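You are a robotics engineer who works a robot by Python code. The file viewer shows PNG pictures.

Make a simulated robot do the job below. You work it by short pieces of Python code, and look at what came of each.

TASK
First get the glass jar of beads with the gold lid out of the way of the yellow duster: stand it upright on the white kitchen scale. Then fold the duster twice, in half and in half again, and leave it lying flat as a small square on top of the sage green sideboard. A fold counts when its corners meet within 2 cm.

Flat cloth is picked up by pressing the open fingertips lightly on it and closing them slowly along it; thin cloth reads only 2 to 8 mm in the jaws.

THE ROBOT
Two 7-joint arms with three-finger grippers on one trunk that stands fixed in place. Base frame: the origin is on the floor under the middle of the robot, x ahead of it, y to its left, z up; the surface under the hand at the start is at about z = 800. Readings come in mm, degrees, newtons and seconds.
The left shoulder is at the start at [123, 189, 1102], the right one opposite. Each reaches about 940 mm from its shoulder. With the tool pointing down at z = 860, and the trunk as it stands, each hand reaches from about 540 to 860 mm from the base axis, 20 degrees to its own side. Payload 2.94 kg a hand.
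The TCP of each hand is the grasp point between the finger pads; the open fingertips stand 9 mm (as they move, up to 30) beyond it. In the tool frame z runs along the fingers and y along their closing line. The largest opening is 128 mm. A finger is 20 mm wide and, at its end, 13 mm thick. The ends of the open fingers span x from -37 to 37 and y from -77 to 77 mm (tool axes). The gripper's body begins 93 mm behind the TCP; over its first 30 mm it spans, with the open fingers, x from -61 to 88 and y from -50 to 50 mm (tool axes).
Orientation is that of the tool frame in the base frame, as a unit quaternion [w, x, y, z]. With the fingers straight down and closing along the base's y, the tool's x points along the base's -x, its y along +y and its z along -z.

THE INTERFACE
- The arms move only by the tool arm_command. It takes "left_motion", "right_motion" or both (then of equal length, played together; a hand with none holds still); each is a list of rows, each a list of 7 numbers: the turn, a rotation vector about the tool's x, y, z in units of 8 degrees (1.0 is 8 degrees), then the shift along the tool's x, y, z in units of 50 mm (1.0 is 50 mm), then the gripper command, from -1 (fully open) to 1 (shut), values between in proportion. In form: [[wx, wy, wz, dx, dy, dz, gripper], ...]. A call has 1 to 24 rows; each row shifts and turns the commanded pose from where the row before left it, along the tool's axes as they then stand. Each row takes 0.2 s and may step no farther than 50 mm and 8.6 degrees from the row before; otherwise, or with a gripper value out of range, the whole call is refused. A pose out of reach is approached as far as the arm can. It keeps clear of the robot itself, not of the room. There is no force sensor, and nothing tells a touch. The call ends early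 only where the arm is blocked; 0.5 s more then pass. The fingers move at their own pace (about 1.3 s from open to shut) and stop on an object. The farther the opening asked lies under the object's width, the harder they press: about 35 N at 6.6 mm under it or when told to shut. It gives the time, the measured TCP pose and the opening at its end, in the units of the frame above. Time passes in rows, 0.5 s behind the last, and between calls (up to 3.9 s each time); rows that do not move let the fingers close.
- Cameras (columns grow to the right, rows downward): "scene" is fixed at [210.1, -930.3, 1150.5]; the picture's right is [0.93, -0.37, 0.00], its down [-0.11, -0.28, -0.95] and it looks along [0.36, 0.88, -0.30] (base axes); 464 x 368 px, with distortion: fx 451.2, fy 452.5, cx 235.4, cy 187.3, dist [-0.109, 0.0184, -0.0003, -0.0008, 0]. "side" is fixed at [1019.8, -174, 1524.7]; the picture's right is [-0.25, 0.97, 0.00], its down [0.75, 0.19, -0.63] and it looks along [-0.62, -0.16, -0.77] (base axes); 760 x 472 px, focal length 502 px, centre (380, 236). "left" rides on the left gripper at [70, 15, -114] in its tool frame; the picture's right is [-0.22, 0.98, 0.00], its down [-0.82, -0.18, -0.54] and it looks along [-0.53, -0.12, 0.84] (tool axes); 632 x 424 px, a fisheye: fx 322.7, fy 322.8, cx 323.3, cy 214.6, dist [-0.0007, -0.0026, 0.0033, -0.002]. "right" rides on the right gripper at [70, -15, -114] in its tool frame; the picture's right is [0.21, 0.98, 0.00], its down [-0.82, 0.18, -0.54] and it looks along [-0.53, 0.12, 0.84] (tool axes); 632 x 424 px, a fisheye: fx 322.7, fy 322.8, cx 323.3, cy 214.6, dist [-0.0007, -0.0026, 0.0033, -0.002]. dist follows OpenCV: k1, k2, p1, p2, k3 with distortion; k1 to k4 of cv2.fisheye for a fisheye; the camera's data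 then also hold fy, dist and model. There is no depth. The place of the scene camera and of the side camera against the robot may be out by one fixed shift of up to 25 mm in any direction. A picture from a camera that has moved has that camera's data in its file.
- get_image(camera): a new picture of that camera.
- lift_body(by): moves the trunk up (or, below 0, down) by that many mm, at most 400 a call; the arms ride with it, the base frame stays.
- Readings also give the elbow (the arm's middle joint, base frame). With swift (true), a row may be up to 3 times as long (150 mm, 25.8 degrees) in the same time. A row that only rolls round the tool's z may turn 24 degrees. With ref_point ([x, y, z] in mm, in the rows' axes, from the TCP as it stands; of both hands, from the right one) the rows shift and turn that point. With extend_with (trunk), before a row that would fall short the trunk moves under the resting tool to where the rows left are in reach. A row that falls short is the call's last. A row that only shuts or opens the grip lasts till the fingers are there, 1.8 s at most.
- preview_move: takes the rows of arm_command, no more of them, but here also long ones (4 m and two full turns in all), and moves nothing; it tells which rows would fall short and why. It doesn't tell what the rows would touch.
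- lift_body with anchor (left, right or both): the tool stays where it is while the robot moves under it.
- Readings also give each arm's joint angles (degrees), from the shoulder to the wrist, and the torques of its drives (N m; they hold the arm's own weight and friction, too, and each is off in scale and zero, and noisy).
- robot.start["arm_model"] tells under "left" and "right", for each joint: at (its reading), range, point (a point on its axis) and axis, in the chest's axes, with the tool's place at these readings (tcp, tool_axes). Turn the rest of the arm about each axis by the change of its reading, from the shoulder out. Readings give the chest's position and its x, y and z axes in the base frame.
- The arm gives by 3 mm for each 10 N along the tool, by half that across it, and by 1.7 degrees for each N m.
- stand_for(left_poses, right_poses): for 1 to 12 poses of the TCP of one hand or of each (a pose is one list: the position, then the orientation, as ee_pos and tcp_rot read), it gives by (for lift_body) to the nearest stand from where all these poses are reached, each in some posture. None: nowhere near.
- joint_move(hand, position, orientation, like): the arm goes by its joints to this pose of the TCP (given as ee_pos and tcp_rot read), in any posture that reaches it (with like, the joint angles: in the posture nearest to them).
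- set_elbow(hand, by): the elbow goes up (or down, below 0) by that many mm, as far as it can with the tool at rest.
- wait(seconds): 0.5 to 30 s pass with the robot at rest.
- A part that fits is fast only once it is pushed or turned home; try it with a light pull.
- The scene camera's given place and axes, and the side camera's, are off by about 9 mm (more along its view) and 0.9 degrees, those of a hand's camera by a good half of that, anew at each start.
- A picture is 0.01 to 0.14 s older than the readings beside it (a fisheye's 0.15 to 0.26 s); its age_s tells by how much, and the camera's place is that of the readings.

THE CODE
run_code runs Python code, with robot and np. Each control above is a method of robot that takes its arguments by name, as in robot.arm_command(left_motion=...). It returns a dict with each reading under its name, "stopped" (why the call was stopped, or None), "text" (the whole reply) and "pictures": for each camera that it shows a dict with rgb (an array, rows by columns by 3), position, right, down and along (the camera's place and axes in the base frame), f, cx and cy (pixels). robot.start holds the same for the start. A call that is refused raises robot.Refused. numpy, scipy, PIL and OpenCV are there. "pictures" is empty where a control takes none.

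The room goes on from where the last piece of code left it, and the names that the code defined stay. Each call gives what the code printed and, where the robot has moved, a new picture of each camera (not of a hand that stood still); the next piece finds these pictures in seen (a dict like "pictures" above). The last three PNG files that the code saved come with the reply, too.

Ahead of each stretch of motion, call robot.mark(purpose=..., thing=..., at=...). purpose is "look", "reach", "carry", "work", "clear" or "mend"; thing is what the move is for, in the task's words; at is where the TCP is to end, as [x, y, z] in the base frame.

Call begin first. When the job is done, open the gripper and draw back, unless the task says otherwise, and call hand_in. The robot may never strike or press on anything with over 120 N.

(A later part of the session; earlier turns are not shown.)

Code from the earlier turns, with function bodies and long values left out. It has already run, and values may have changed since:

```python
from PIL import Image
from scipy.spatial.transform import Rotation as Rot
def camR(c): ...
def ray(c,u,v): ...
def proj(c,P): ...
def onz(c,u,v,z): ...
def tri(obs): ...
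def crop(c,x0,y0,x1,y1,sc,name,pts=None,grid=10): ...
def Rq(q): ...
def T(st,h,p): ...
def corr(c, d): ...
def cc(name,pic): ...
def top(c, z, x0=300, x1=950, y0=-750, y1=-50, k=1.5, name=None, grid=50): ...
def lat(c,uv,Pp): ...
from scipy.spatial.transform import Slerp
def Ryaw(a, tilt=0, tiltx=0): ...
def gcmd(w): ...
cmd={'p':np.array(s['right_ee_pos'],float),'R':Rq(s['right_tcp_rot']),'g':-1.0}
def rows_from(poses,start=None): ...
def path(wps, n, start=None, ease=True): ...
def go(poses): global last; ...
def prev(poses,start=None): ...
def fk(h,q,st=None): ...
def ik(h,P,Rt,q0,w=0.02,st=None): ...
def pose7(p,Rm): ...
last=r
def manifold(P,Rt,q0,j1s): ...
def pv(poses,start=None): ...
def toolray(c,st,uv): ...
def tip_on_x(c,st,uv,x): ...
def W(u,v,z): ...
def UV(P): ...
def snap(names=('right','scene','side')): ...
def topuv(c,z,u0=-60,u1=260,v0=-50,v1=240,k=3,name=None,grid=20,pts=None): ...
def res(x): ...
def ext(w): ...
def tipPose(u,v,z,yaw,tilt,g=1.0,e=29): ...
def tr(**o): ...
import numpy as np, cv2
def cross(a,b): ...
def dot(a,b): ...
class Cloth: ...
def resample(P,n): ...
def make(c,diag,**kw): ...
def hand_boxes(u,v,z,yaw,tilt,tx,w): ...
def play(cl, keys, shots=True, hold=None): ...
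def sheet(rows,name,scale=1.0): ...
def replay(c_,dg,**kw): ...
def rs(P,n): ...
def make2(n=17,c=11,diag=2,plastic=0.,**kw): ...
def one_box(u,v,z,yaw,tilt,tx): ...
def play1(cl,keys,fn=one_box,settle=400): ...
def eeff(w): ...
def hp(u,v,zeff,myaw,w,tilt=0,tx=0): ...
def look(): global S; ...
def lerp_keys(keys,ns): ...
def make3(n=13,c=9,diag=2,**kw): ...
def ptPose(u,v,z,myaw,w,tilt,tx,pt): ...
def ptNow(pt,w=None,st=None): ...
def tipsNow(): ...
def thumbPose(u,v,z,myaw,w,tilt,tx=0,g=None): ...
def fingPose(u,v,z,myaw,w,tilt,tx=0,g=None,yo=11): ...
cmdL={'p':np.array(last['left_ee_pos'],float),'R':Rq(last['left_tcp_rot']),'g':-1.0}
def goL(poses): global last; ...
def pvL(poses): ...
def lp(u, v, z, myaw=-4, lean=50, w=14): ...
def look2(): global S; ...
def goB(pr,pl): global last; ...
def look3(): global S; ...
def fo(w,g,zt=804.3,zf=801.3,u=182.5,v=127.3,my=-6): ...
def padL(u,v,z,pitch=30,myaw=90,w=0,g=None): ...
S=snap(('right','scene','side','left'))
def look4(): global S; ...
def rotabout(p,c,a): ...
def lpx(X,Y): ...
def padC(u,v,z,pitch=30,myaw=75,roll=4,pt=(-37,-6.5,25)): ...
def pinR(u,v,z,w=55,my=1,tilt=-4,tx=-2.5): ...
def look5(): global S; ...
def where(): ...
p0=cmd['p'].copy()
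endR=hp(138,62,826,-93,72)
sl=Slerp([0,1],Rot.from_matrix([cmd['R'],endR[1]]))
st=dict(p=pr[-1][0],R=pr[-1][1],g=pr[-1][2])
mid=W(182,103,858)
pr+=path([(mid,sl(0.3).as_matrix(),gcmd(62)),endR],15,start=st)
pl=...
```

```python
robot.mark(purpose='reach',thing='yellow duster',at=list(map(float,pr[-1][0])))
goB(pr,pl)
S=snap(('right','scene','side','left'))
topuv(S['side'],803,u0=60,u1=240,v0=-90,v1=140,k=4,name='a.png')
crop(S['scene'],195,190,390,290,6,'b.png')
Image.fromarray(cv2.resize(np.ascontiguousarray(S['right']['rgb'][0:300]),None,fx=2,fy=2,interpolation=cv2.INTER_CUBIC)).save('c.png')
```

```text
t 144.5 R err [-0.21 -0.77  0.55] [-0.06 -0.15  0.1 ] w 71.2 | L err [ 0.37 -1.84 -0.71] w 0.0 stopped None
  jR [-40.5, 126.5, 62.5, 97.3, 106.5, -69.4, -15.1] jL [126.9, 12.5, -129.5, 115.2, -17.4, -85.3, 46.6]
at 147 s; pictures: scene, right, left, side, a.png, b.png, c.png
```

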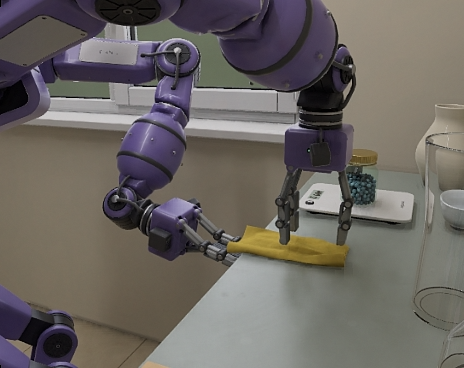

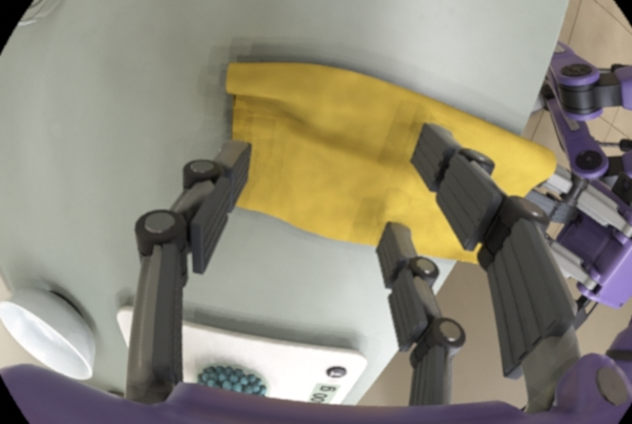

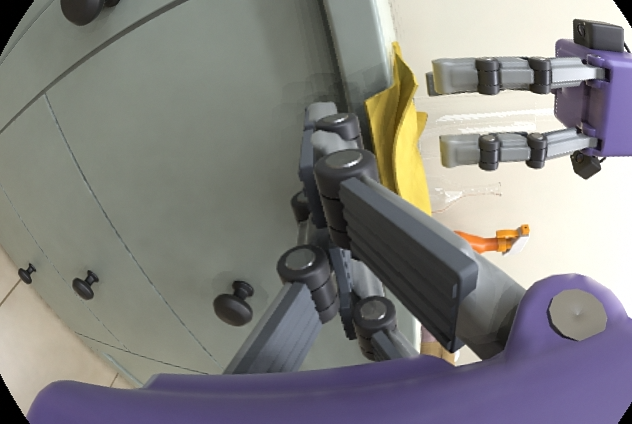

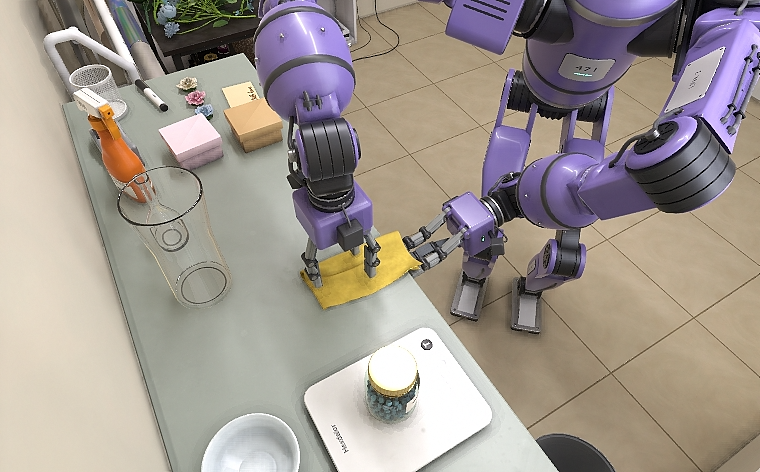

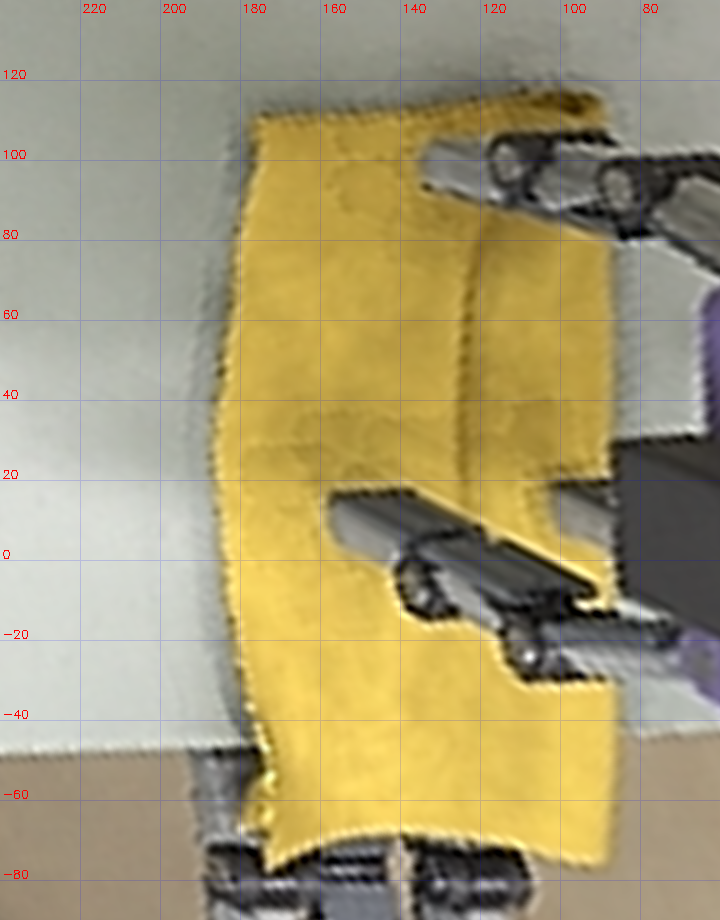

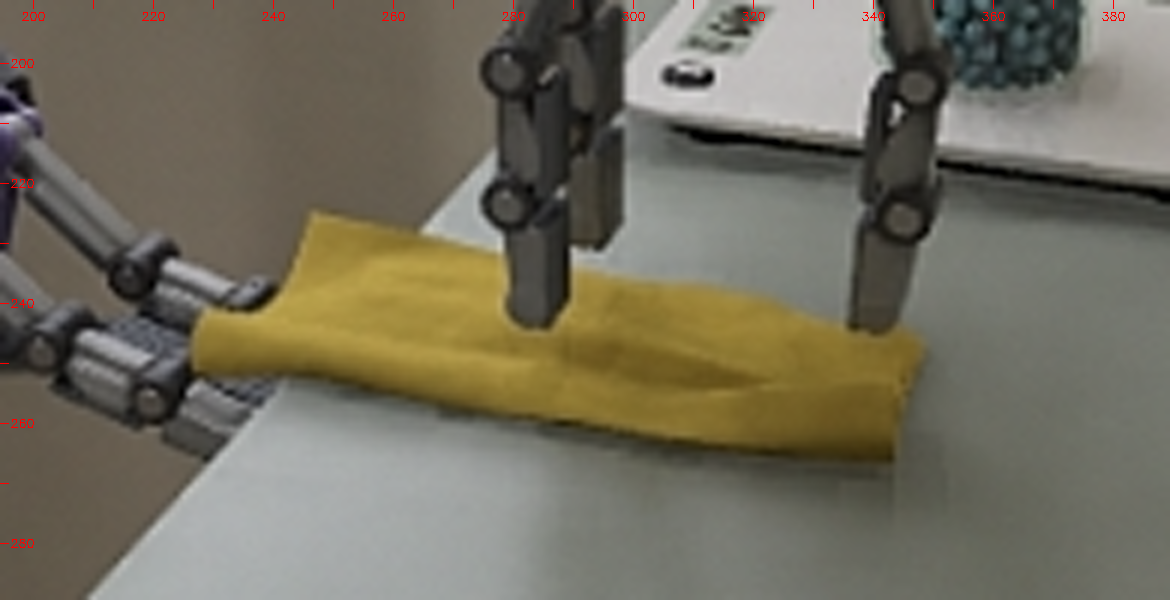

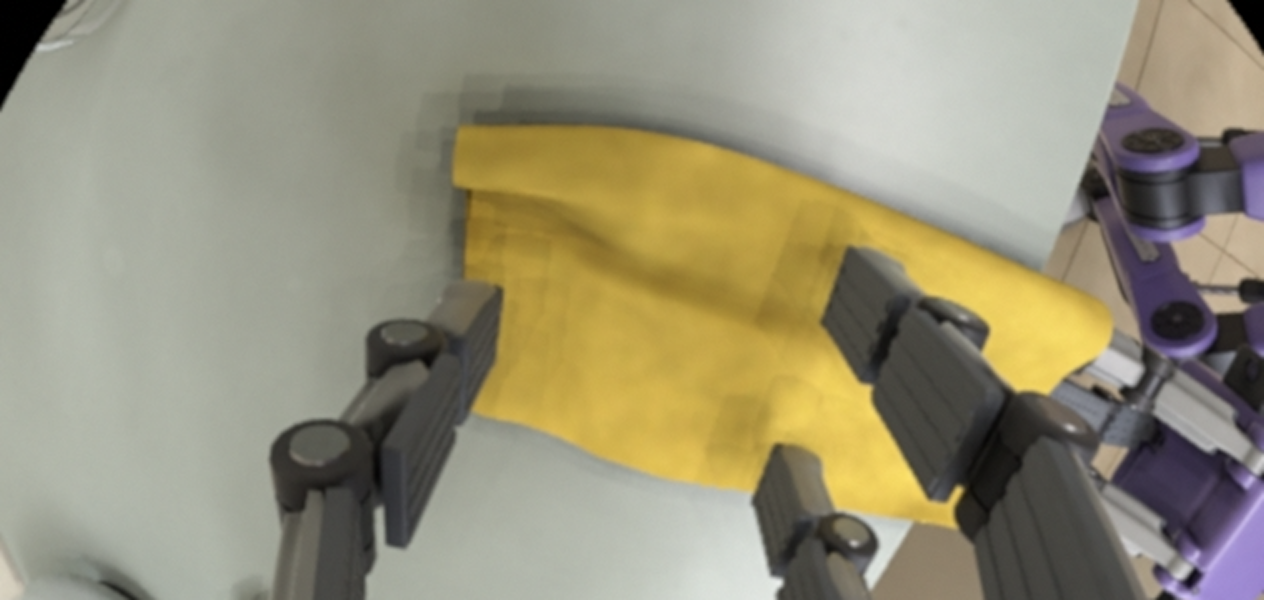

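```python
def arcL(th,r=70,H=(21,803),u=135,pitch=None):
    a=np.radians(th); d=np.interp(th,[0,90],[8,3])
    pitch=np.interp(th,[0,90,180],[12,20,42]) if pitch is None else pitch
    return padL(u,H[0]-r*np.cos(a)-d*np.sin(a),H[1]+r*np.sin(a)-d*np.cos(a),pitch)
pr=path([hp(135.5,67.5,815,-93,70),hp(135.5,67.5,801.8,-93,70)],5)
pl=[padL(135,-56,767,12)]*2+[padL(135,-55.5,772,12),padL(135,-55,780,12),padL(135,-55,790,12),padL(135,-54,800,12),arcL(12,73),arcL(21,72),arcL(30,71),arcL(39,70),arcL(47,70)]
for p in pl: print(UV(p[0]+27*p[1][:,2]))
robot.mark(purpose='work',thing='yellow duster',at=list(map(float,pl[-1][0])))
goB(pr,pl)
def look6():
    global S
    S=snap(('right','scene','side','left'))
    crop(S['side'],290,205,440,320,7,'a.png'); crop(S['scene'],215,165,375,280,7,'b.png')
    Image.fromarray(cv2.resize(np.ascontiguousarray(S['right']['rgb'][0:330,170:632]),None,fx=2.5,fy=2.5,interpolation=cv2.INTER_CUBIC)).save('c.png')
look6(); tipsNow()
```

```text
[135. -56. 767.]
[135. -56. 767.]
[135.  -55.5 772. ]
[135. -55. 780.]
[135. -55. 790.]
[135. -54. 800.]
[135.   -51.93 811.  ]
[135.   -48.67 822.42]
[135.   -43.65 833.02]
[135.   -37.07 842.52]
[135.   -30.68 850.52]
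t 150.5 R err [-1.93  0.86  1.24] [ 0.24 -0.27  0.35] w 70.5 | L err [-0.32 -1.97 -0.54] w 0.0 stopped None
  jR [-43.7, 127.6, 61.8, 96.2, 105.7, -65.6, -15.5] jL [138.3, 18.0, -121.4, 121.0, -5.0, -76.4, 43.8]
thumb [136.72 107.36 803.29]
f+x [105.9   25.2  802.81]
f-x [159.84  22.71 803.07]
at 153 s; pictures: scene, right, left, side, a.png, b.png, c.png
```

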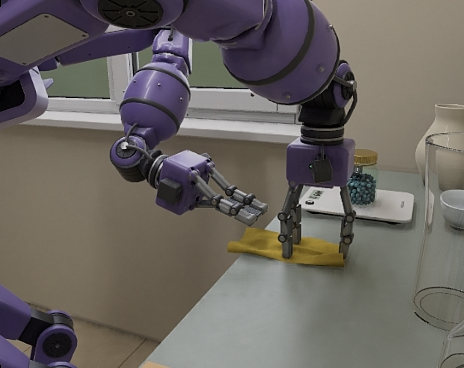

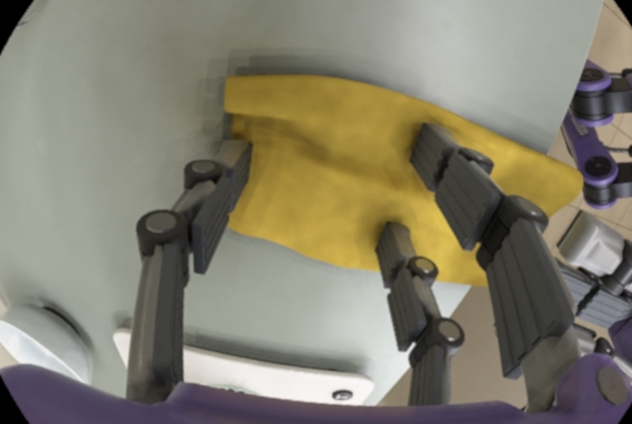

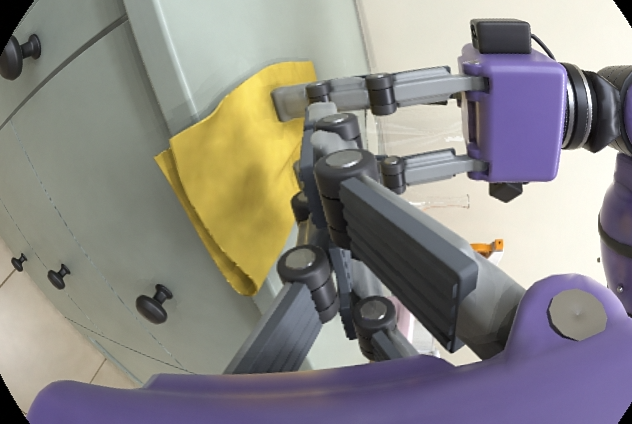

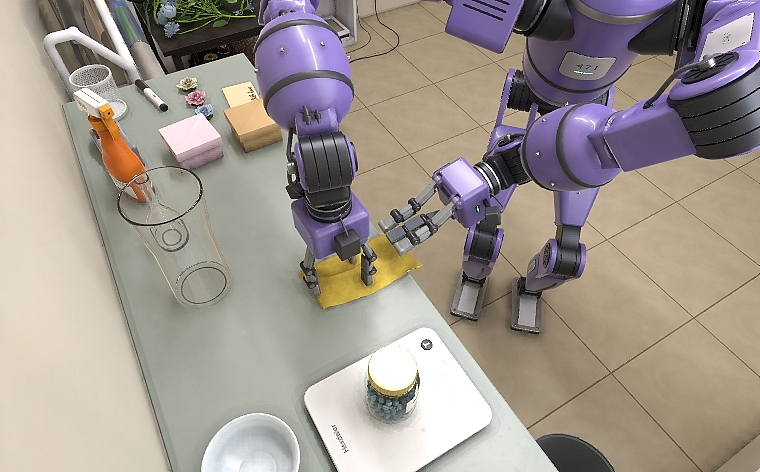

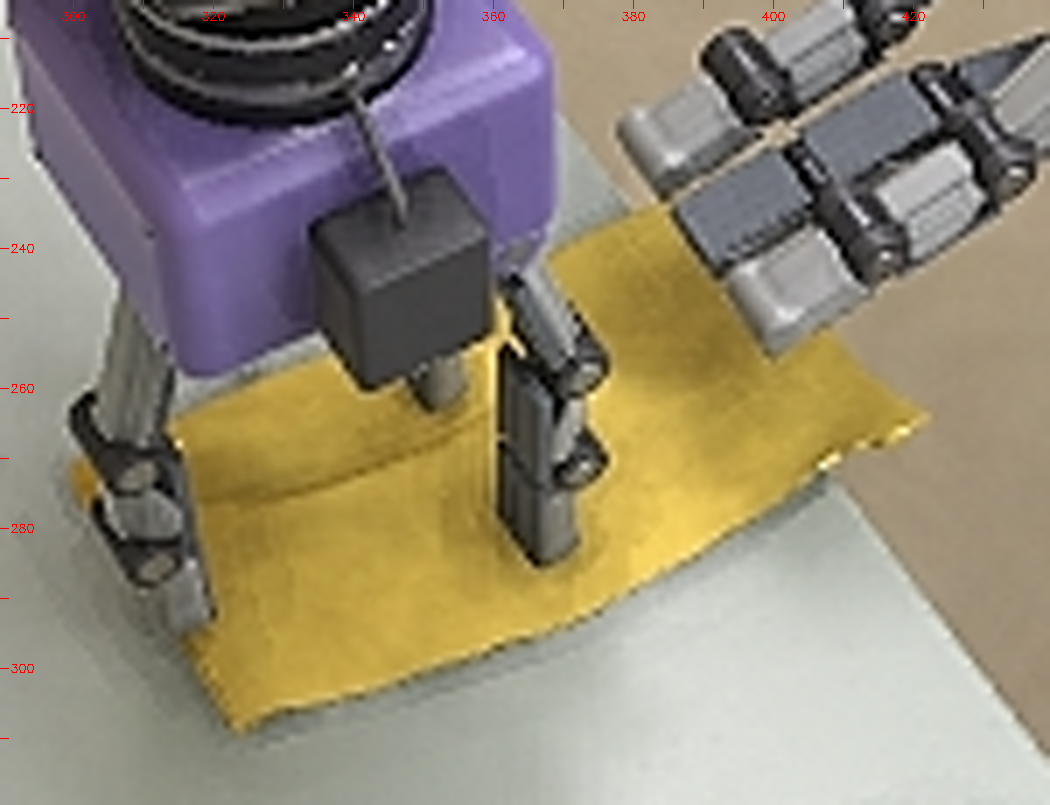

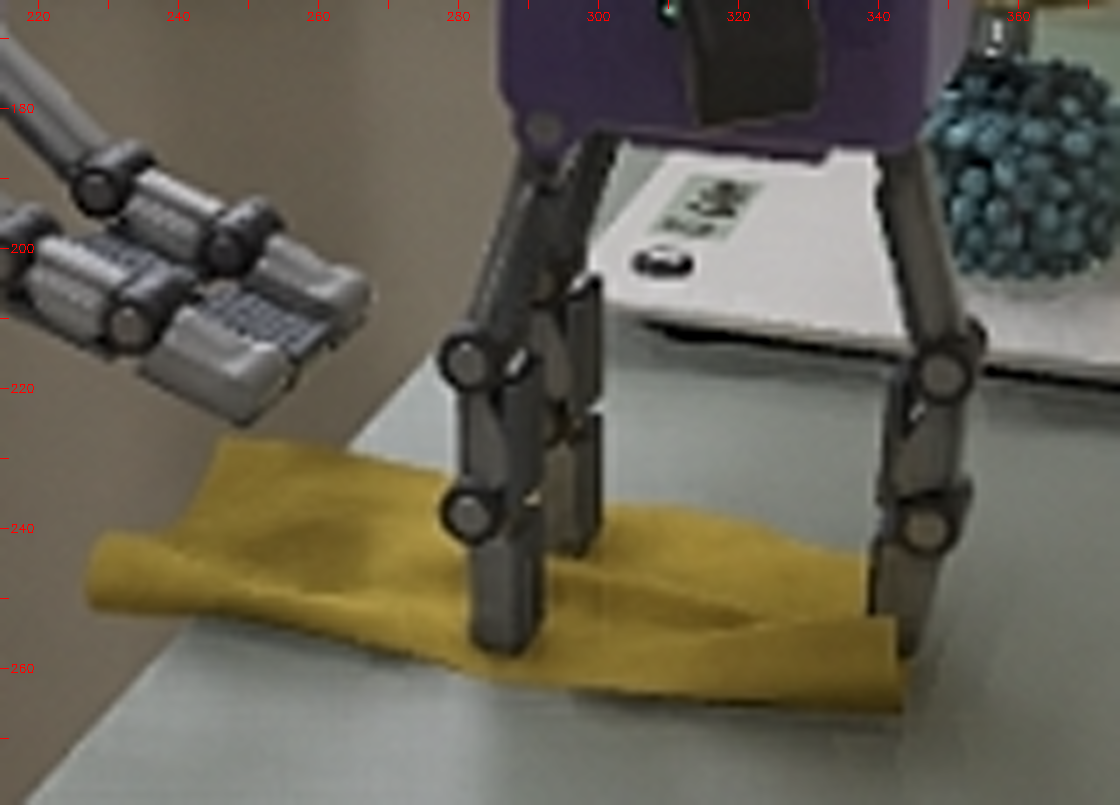

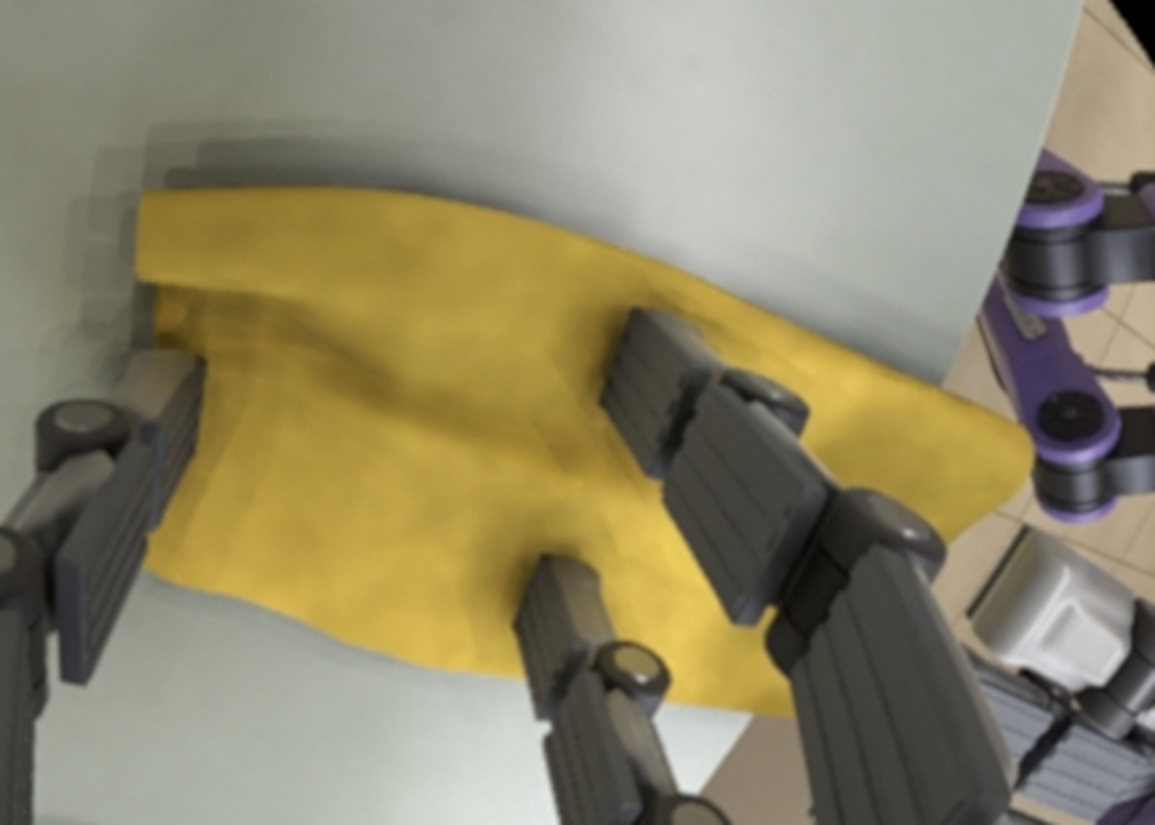

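```python
qL=np.array(last['left_joint angles'])
def quat(Rm):
    x,y,z,w=Rot.from_matrix(Rm).as_quat(); return [w,x,y,z]
for a in [(135,-4,862,50),(135,20,868,60),(135,50,862,70),(135,70,850,70),(135,70,850,80),(135,70,850,90),(135,85,835,80),(135,85,835,90),(135,80,840,105)]:
    p=padL(*a,myaw=87); q,e=ik('left',p[0],p[1],qL,st=last)
    r=robot.stand_for(left_poses=[list(map(float,p[0]))+quat(p[1])])
    print(a,np.round(q),round(e,1),r['text'][:200].replace('\n',' '))
print(last['chest position'],last['chest axes'])
```

```text
(135, -4, 862, 50) [ 150.   22. -108.  107.   57.  -46.    6.] 0.0 by: 0.0
(135, 20, 868, 60) [134.  21. -88.  94.  71. -63. -24.] 0.0 by: 0.0
(135, 50, 862, 70) [127.  11. -75.  74.  75. -77. -42.] 0.0 by: 100.0
(135, 70, 850, 70) [126.   8. -74.  68.  74. -76. -46.] 0.0 by: None
(135, 70, 850, 80) [126.  -1. -66.  50.  74. -87. -57.] 0.0 by: None
(135, 70, 850, 90) [134. -17. -55.  11.  71. -92. -78.] 1.9 by: None
(135, 85, 835, 80) [125.  -4. -65.  43.  72. -85. -62.] 0.1 by: None
(135, 85, 835, 90) [134. -18. -64.  10.  80. -88. -78.] 12.3 by: None
(135, 80, 840, 105) [135. -17. -79.  10.  97. -94. -79.] 56.6 by: None
[72.8, -0.3, 1101.1] [[0.8253, -0.0002, -0.5647], [0.0, 1.0, -0.0003], [0.5647, 0.0003, 0.8253]]
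at 160 s; pictures: scene, side
```

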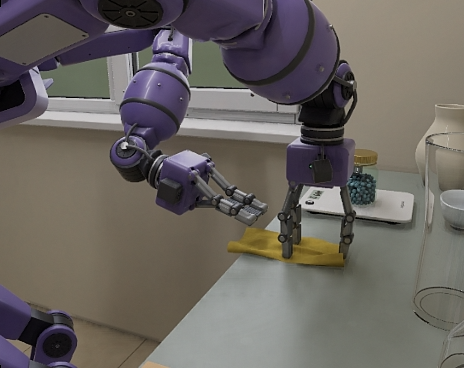

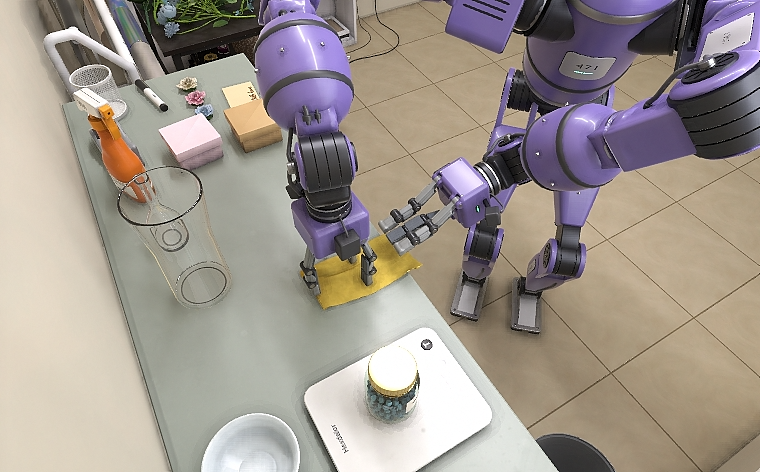

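```python
def gL(u,v,z,pitch,w,myaw=87,e=28):
    Rm=Ryaw(-myaw-47,-(90-pitch),0); return (W(u,v,z)-e*Rm[:,2],Rm,gcmd(w))
def rowsAbs(ps,st): return rows_from(ps,st) if st is not None else rows_from(ps)
def both_preview(pr,pl):
    n=max(len(pr),len(pl)); pr=list(pr)+[pr[-1]]*(n-len(pr)); pl=list(pl)+[pl[-1]]*(n-len(pl))
    return robot.preview_move(right_motion=rows_from(pr),left_motion=rows_from(pl,cmdL))['text']
away=hp(0,70,930,-93,70)
pr=[hp(135,60,850,-93,70),hp(60,70,900,-93,70),away]
pl=[gL(135,-51,810,10,0),gL(135,-40,835,25,0),gL(135,-15,858,45,0),gL(135,10,863,58,0),gL(135,30,858,66,0),gL(135,45,850,72,0),gL(135,56,840,76,0),gL(135,62,832,80,0),gL(135,66,826,85,0),gL(135,68,822,90,0)]
print(both_preview(pr,pl))
```

```text
every row is in reach
at 163 s; pictures: scene, side
```

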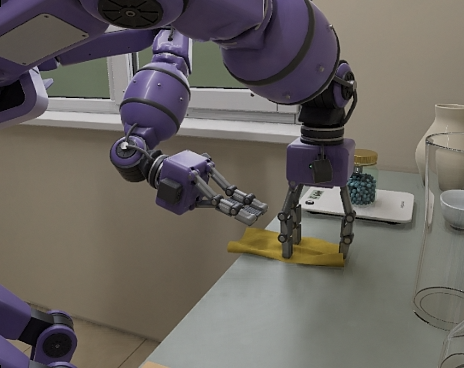

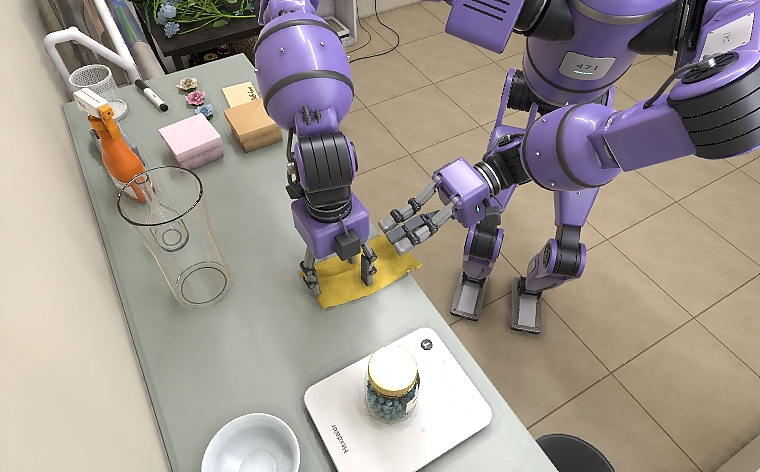

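```python
pl=path([gL(135,-88,842,13,0),gL(135,-102,818,11,50),gL(135,-92,803,10,64),gL(135,-51,802,10,64)],13,start=cmdL)
ws=[0,0,0,20,45,64]+[64]*7
pl=[(p[0],p[1],gcmd(w)) for p,w in zip(pl,ws)]
for p in pl: print(UV(p[0]+28*p[1][:,2]),p[2])
pr=[hp(135.5,v,801.5,-93,70) for v in (66.5,64,61,59.5)]
robot.mark(purpose='mend',thing='yellow duster',at=list(map(float,pl[-1][0])))
goB(pr,pl)
def look7():
    global S
    S=snap(('right','scene','side','left'))
    crop(S['side'],300,205,450,320,7,'a.png'); crop(S['scene'],195,175,365,285,7,'b.png')
    im=cv2.resize(np.ascontiguousarray(S['left']['rgb'][0:330,150:520]),None,fx=3,fy=3,interpolation=cv2.INTER_CUBIC); Image.fromarray(np.ascontiguousarray(np.rot90(im))).save('c.png')
look7(); tipsNow()
```

```text
[134.91 -37.72 850.27] 1.0
[134.81 -48.05 849.93] 1.0
[134.74 -59.59 848.92] 1.0
[134.75 -71.22 847.06] 0.6875
[134.86 -81.97 844.27] 0.296875
[134.98 -91.27 839.76] 0.0
[134.99 -99.7  827.26] 0.0
[ 135.   -101.14  813.87] 0.0
[135.   -92.42 803.05] 0.0
[135.   -82.35 802.45] 0.0
[135.   -70.95 802.15] 0.0
[135.   -59.93 802.02] 0.0
[135. -51. 802.] 0.0
t 166.9 R err [0.42 0.5  2.84] [ 0.39 -0.33  0.46] w 70.5 | L err [-0.42 -0.22 -0.96] w 63.9 stopped None
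  jR [-43.0, 127.2, 61.7, 97.9, 105.1, -65.8, -13.9] jL [129.7, 11.8, -127.1, 117.5, -13.2, -89.9, 46.3]
thumb [138.16 101.3  804.7 ]
f+x [107.49  19.08 803.98]
f-x [161.44  16.68 804.29]
at 167 s; pictures: scene, right, left, side, a.png, b.png, c.png
```

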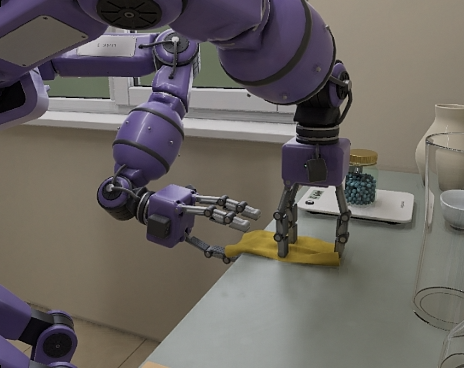

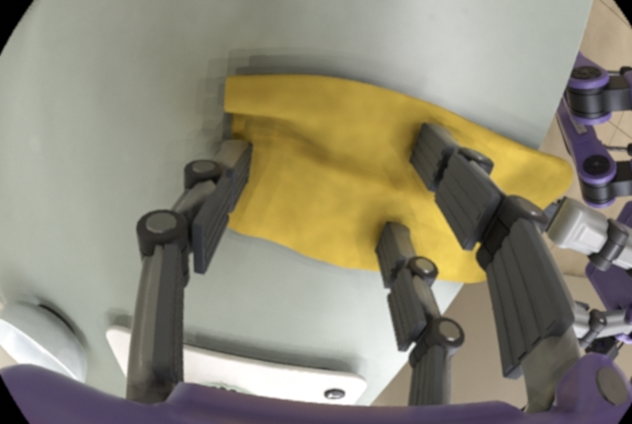

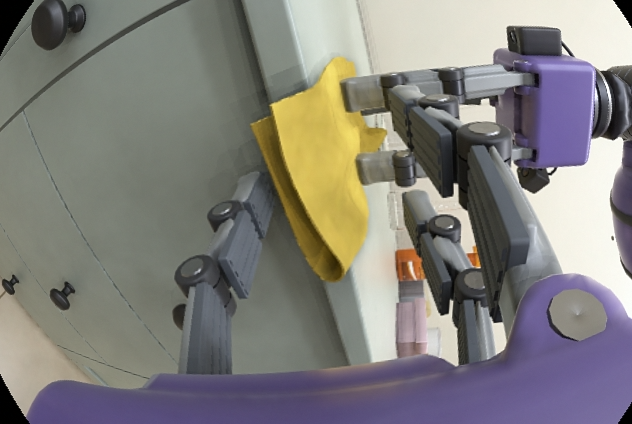

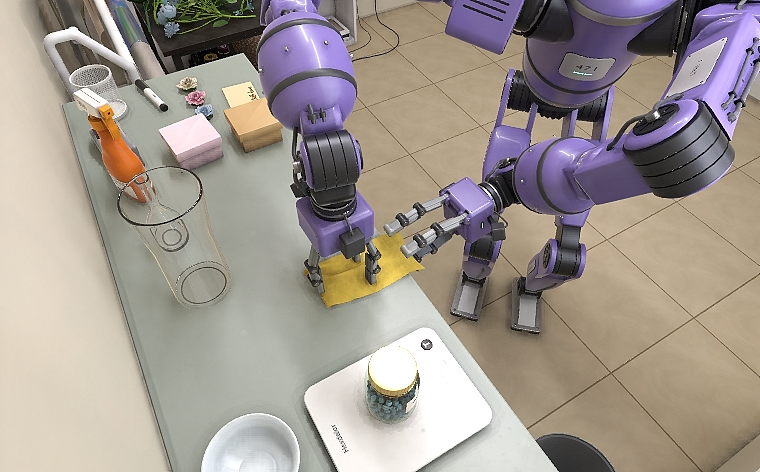

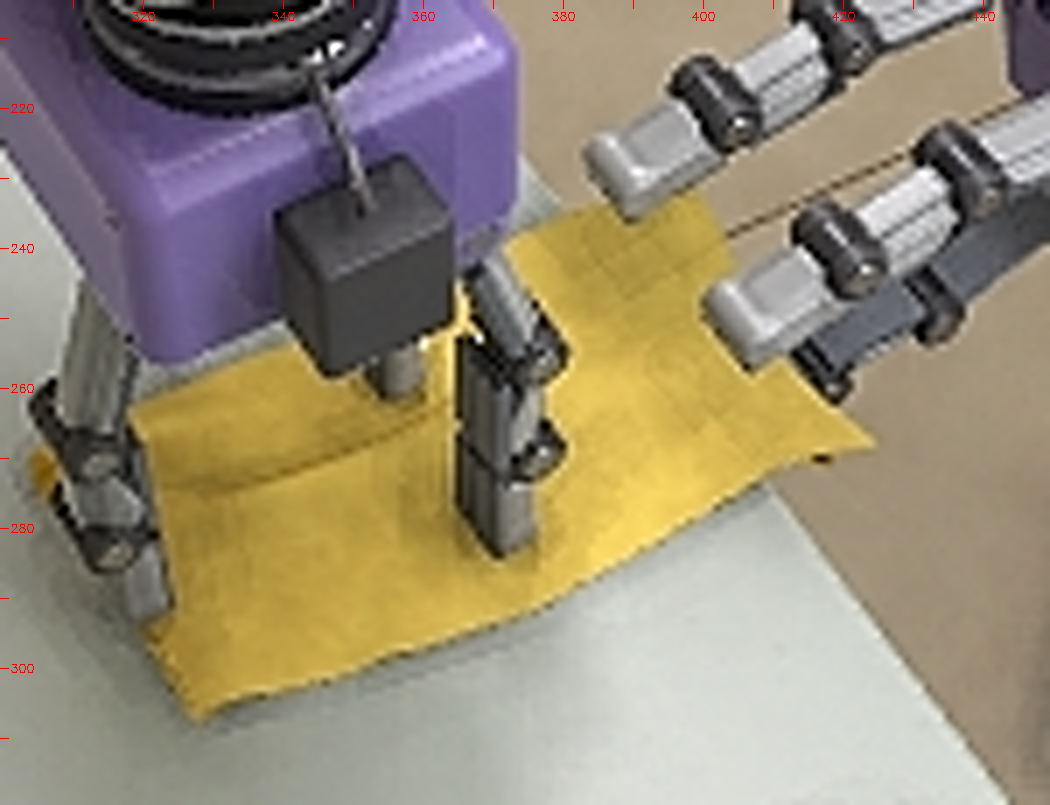

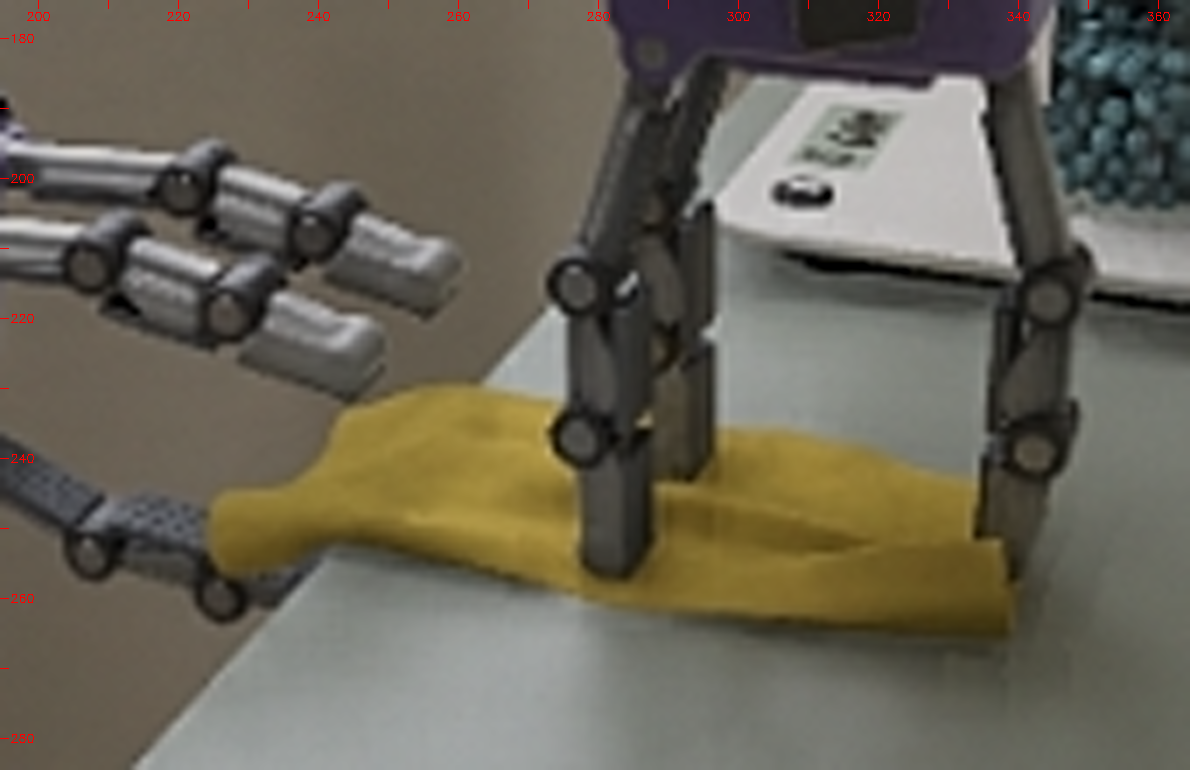

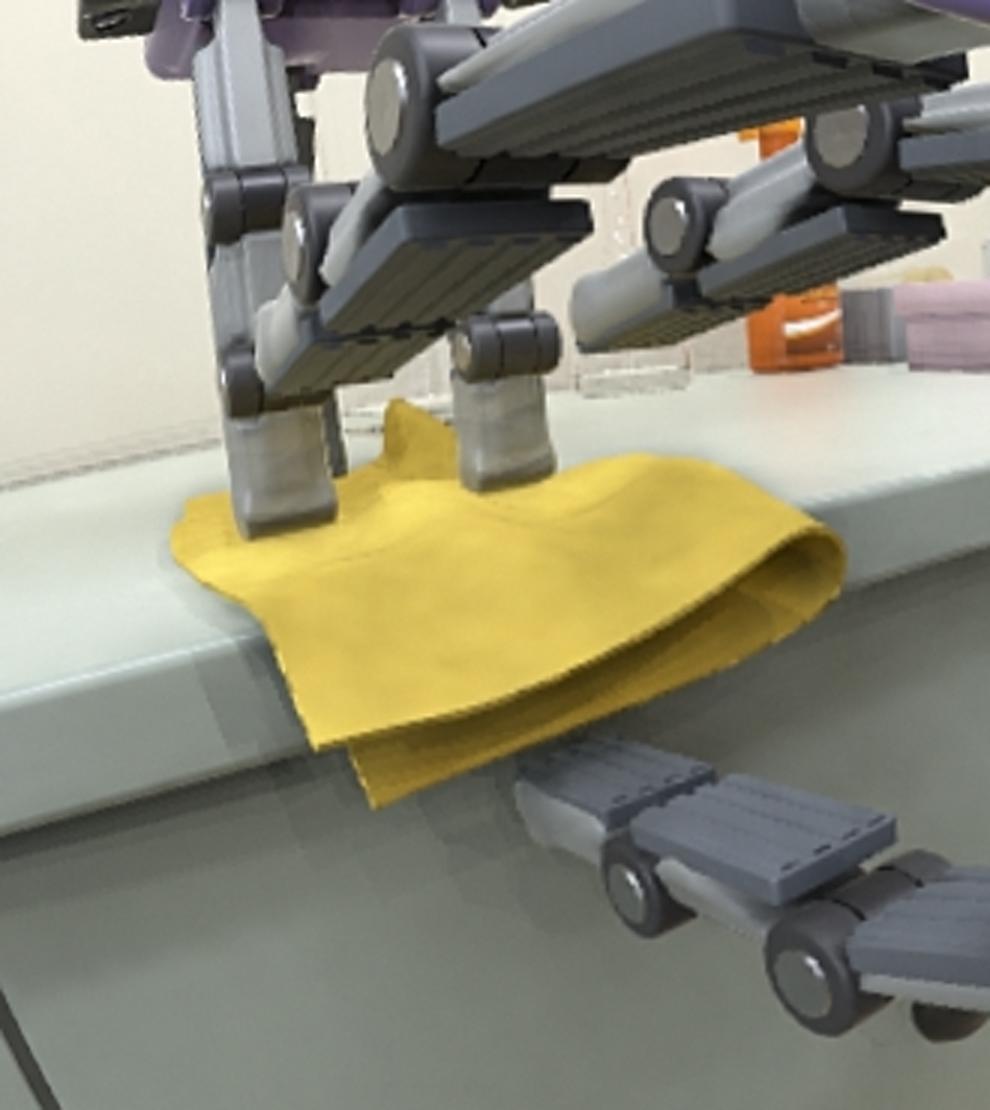

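```python
def lpx(X,Y): return (150+(1110-Y)/3-0.5, X/3-0.5)
print('A',tr(side=(424.5,268),left=lpx(314,749)))
print('B',tr(side=(417.5,270.3),left=lpx(374,809)))
print('foldtop',tr(side=(399,233),left=lpx(815,522)), tr(scene=(225.5,245),left=lpx(815,522)))
c=S['left']
def onu(c,x,y,u):
    a=UV(onz(c,x,y,700)); b=UV(onz(c,x,y,780)); t=(u-a[0])/(b[0]-a[0]); return a+t*(b-a)
print('bottom edge mid',onu(c,*lpx(620,715),135),'top edge mid',onu(c,*lpx(600,665),135))
w=last['left_width']; P0=np.array(last['left_ee_pos']); R0=Rq(last['left_tcp_rot'])
print('thumb tip',UV(P0+R0@np.array([0,-w/2,eeff(w)])),'finger tip',UV(P0+R0@np.array([27,w/2,eeff(w)])))
for px in [(100,683),(260,632),(900,492),(980,468)]: print('table edge',UV(onz(c,*lpx(*px),799)))
```

```text
A (array([177.4 , -80.77, 790.54]), [0.4, 0.4])
B (array([169.16, -73.06, 777.08]), [1.4, 1.4])
foldtop (array([ 94.85, -76.11, 802.44]), [0.7, 0.7]) (array([ 98.07, -78.45, 804.64]), [1.7, 1.7])
bottom edge mid [135.   -80.52 782.9 ] top edge mid [135.   -75.99 789.21]
thumb tip [134.31 -57.67 769.73] finger tip [161.62 -47.91 832.74]
table edge [202.69 -60.27 799.  ]
table edge [178.27 -53.32 799.  ]
table edge [ 51.77 -54.32 799.  ]
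table edge [ 17.64 -47.92 799.  ]
at 167 s; pictures: none, as the robot has not moved
```

```python
keys=[(-44.5,802,64),(-45.5,803,56),(-47,805,46),(-50,807,36),(-53,809,26),(-54.5,811,16),(-54,813,8),(-54,813,0)]
pl=[gL(136,v,z,10,g) for v,z,g in keys]
robot.mark(purpose='reach',thing='yellow duster',at=list(map(float,pl[-1][0])))
goL(pl); look7()
```

```text
t 173.6 L pos [467.9, -247.0, 816.3] err [-0.2  -1.7  -1.56] rot err [ 0.11 -0.04  0.06] w 0.1 stopped None
  joints [130.6, 12.8, -126.2, 119.3, -12.7, -90.1, 45.6] tq [19.51, 7.19, 7.12, 1.11, -1.28, -1.63, 0.21] elbow [469.5, 71.8, 1105.3] chest [73.4, 0.2, 1098.4] R err [0.32 0.6  2.84]
at 174 s; pictures: scene, left, side, a.png, b.png, c.png
```

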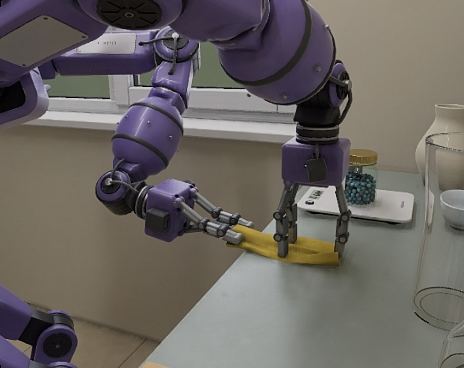

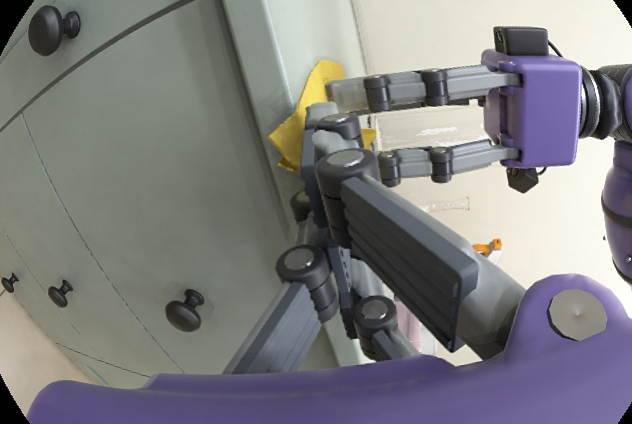

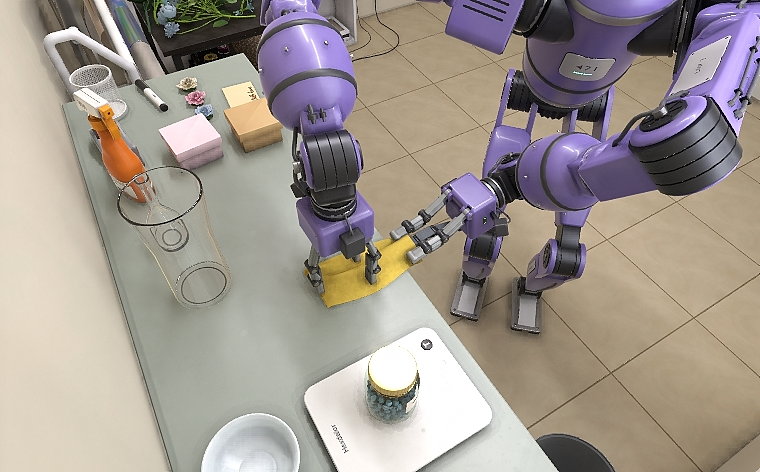

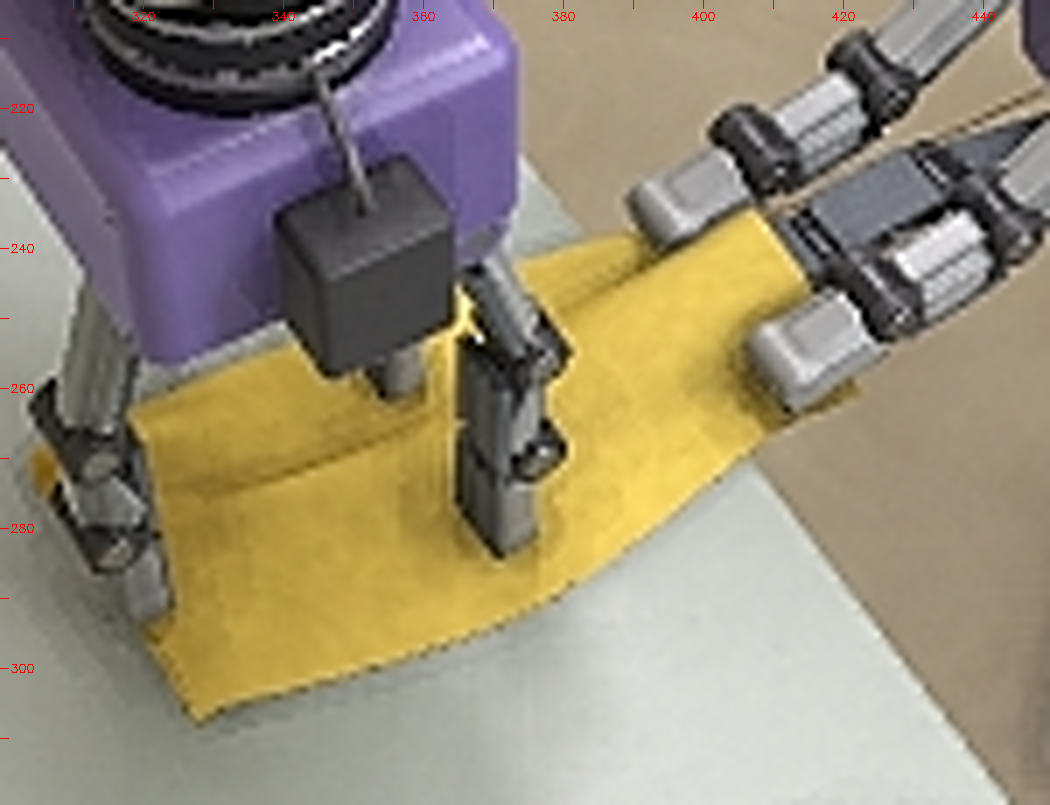

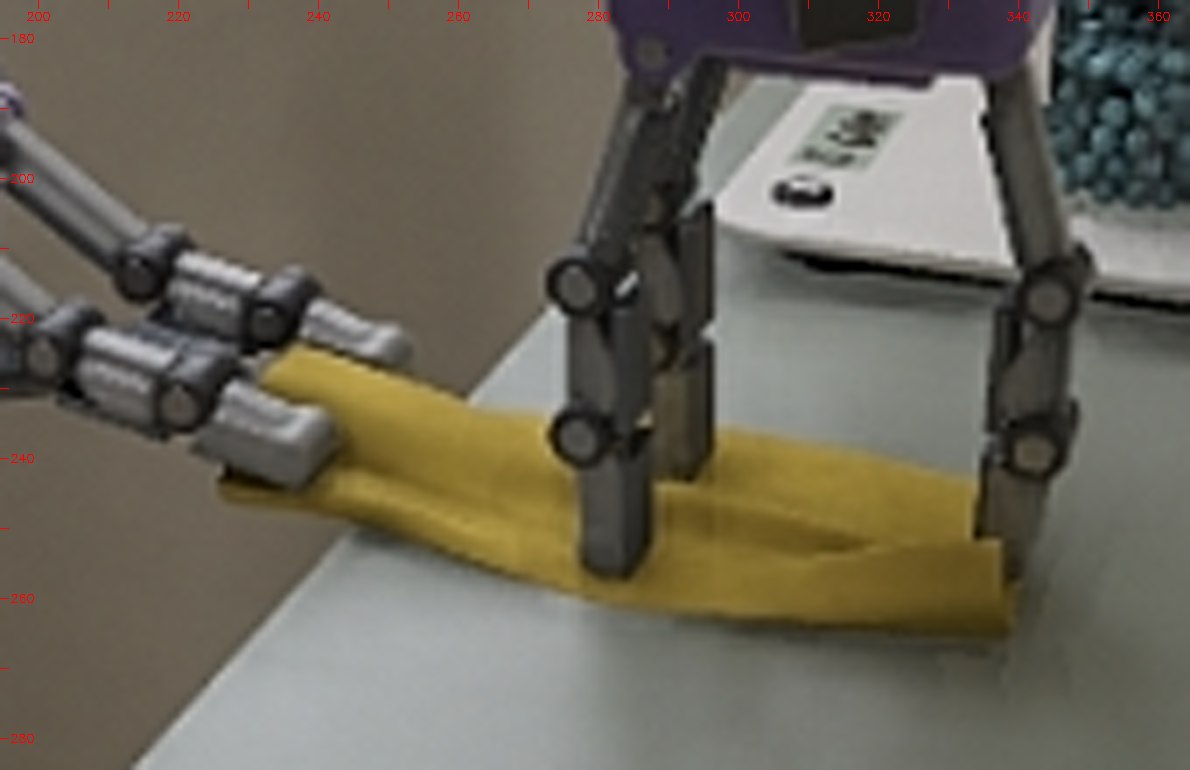

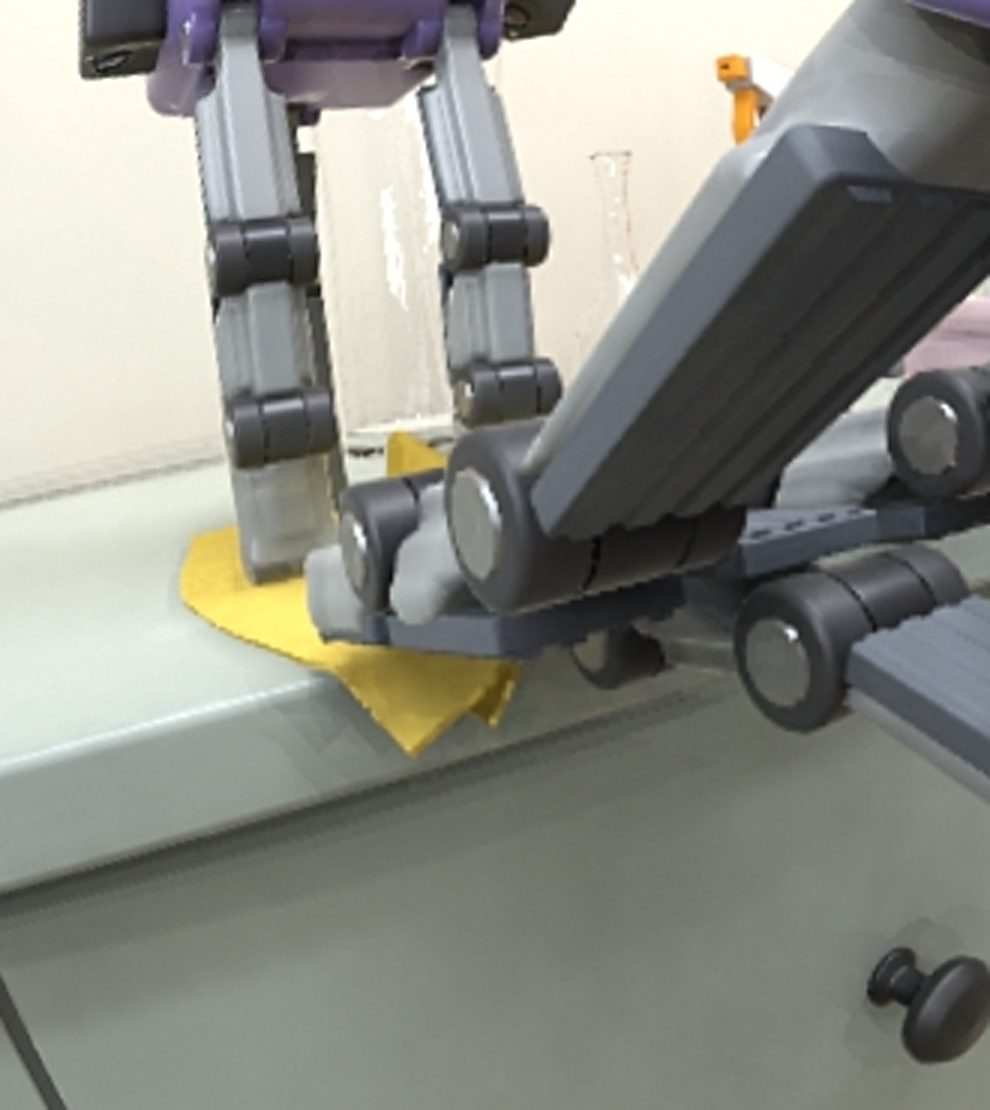

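```python
def arc2(th,r,pitch,H=(11.5,803),u=136):
    a=np.radians(th); v=H[0]-r*np.cos(a)
    return gL(u+(v+54)*np.tan(np.radians(3)),v-1.0,H[1]+r*np.sin(a)+1,pitch,0)
ths=[12,19,27,36,45,54,62,68,71]; pit=[13,19,26,34,42,49,55,59,61]
pl=[arc2(t,np.interp(t,[8,71],[65,63]),p) for t,p in zip(ths,pit)]
for p in pl: print(UV(p[0]+28*p[1][:,2]))
print(pvL(pl))
robot.mark(purpose='work',thing='yellow duster',at=list(map(float,pl[-1][0])))
goL(pl); look7(); crop(S['scene'],225,165,365,280,8,'b.png')
```

```text
[136.11 -52.96 817.49]
[136.23 -50.63 825.05]
[136.43 -46.88 833.24]
[136.71 -41.37 841.68]
[137.07 -34.63 849.13]
[137.48 -26.85 855.4 ]
[137.88 -19.21 859.88]
[138.19 -13.14 862.5 ]
[138.36 -10.01 863.57]
every row is in reach
t 175.8 L pos [510.5, -287.2, 887.9] err [ 0.6  -1.61 -0.16] rot err [-0.01 -0.15  0.14] w 0.1 stopped None
  joints [154.8, 20.0, -110.1, 99.7, 83.6, -41.6, -14.4] tq [21.15, 13.53, 7.46, -4.11, -0.65, 0.3, 0.21] elbow [429.5, 77.9, 1275.3] chest [73.3, 0.3, 1098.8] R err [0.32 0.6  2.94]
at 176 s; pictures: scene, left, side, a.png, c.png, b.png
```

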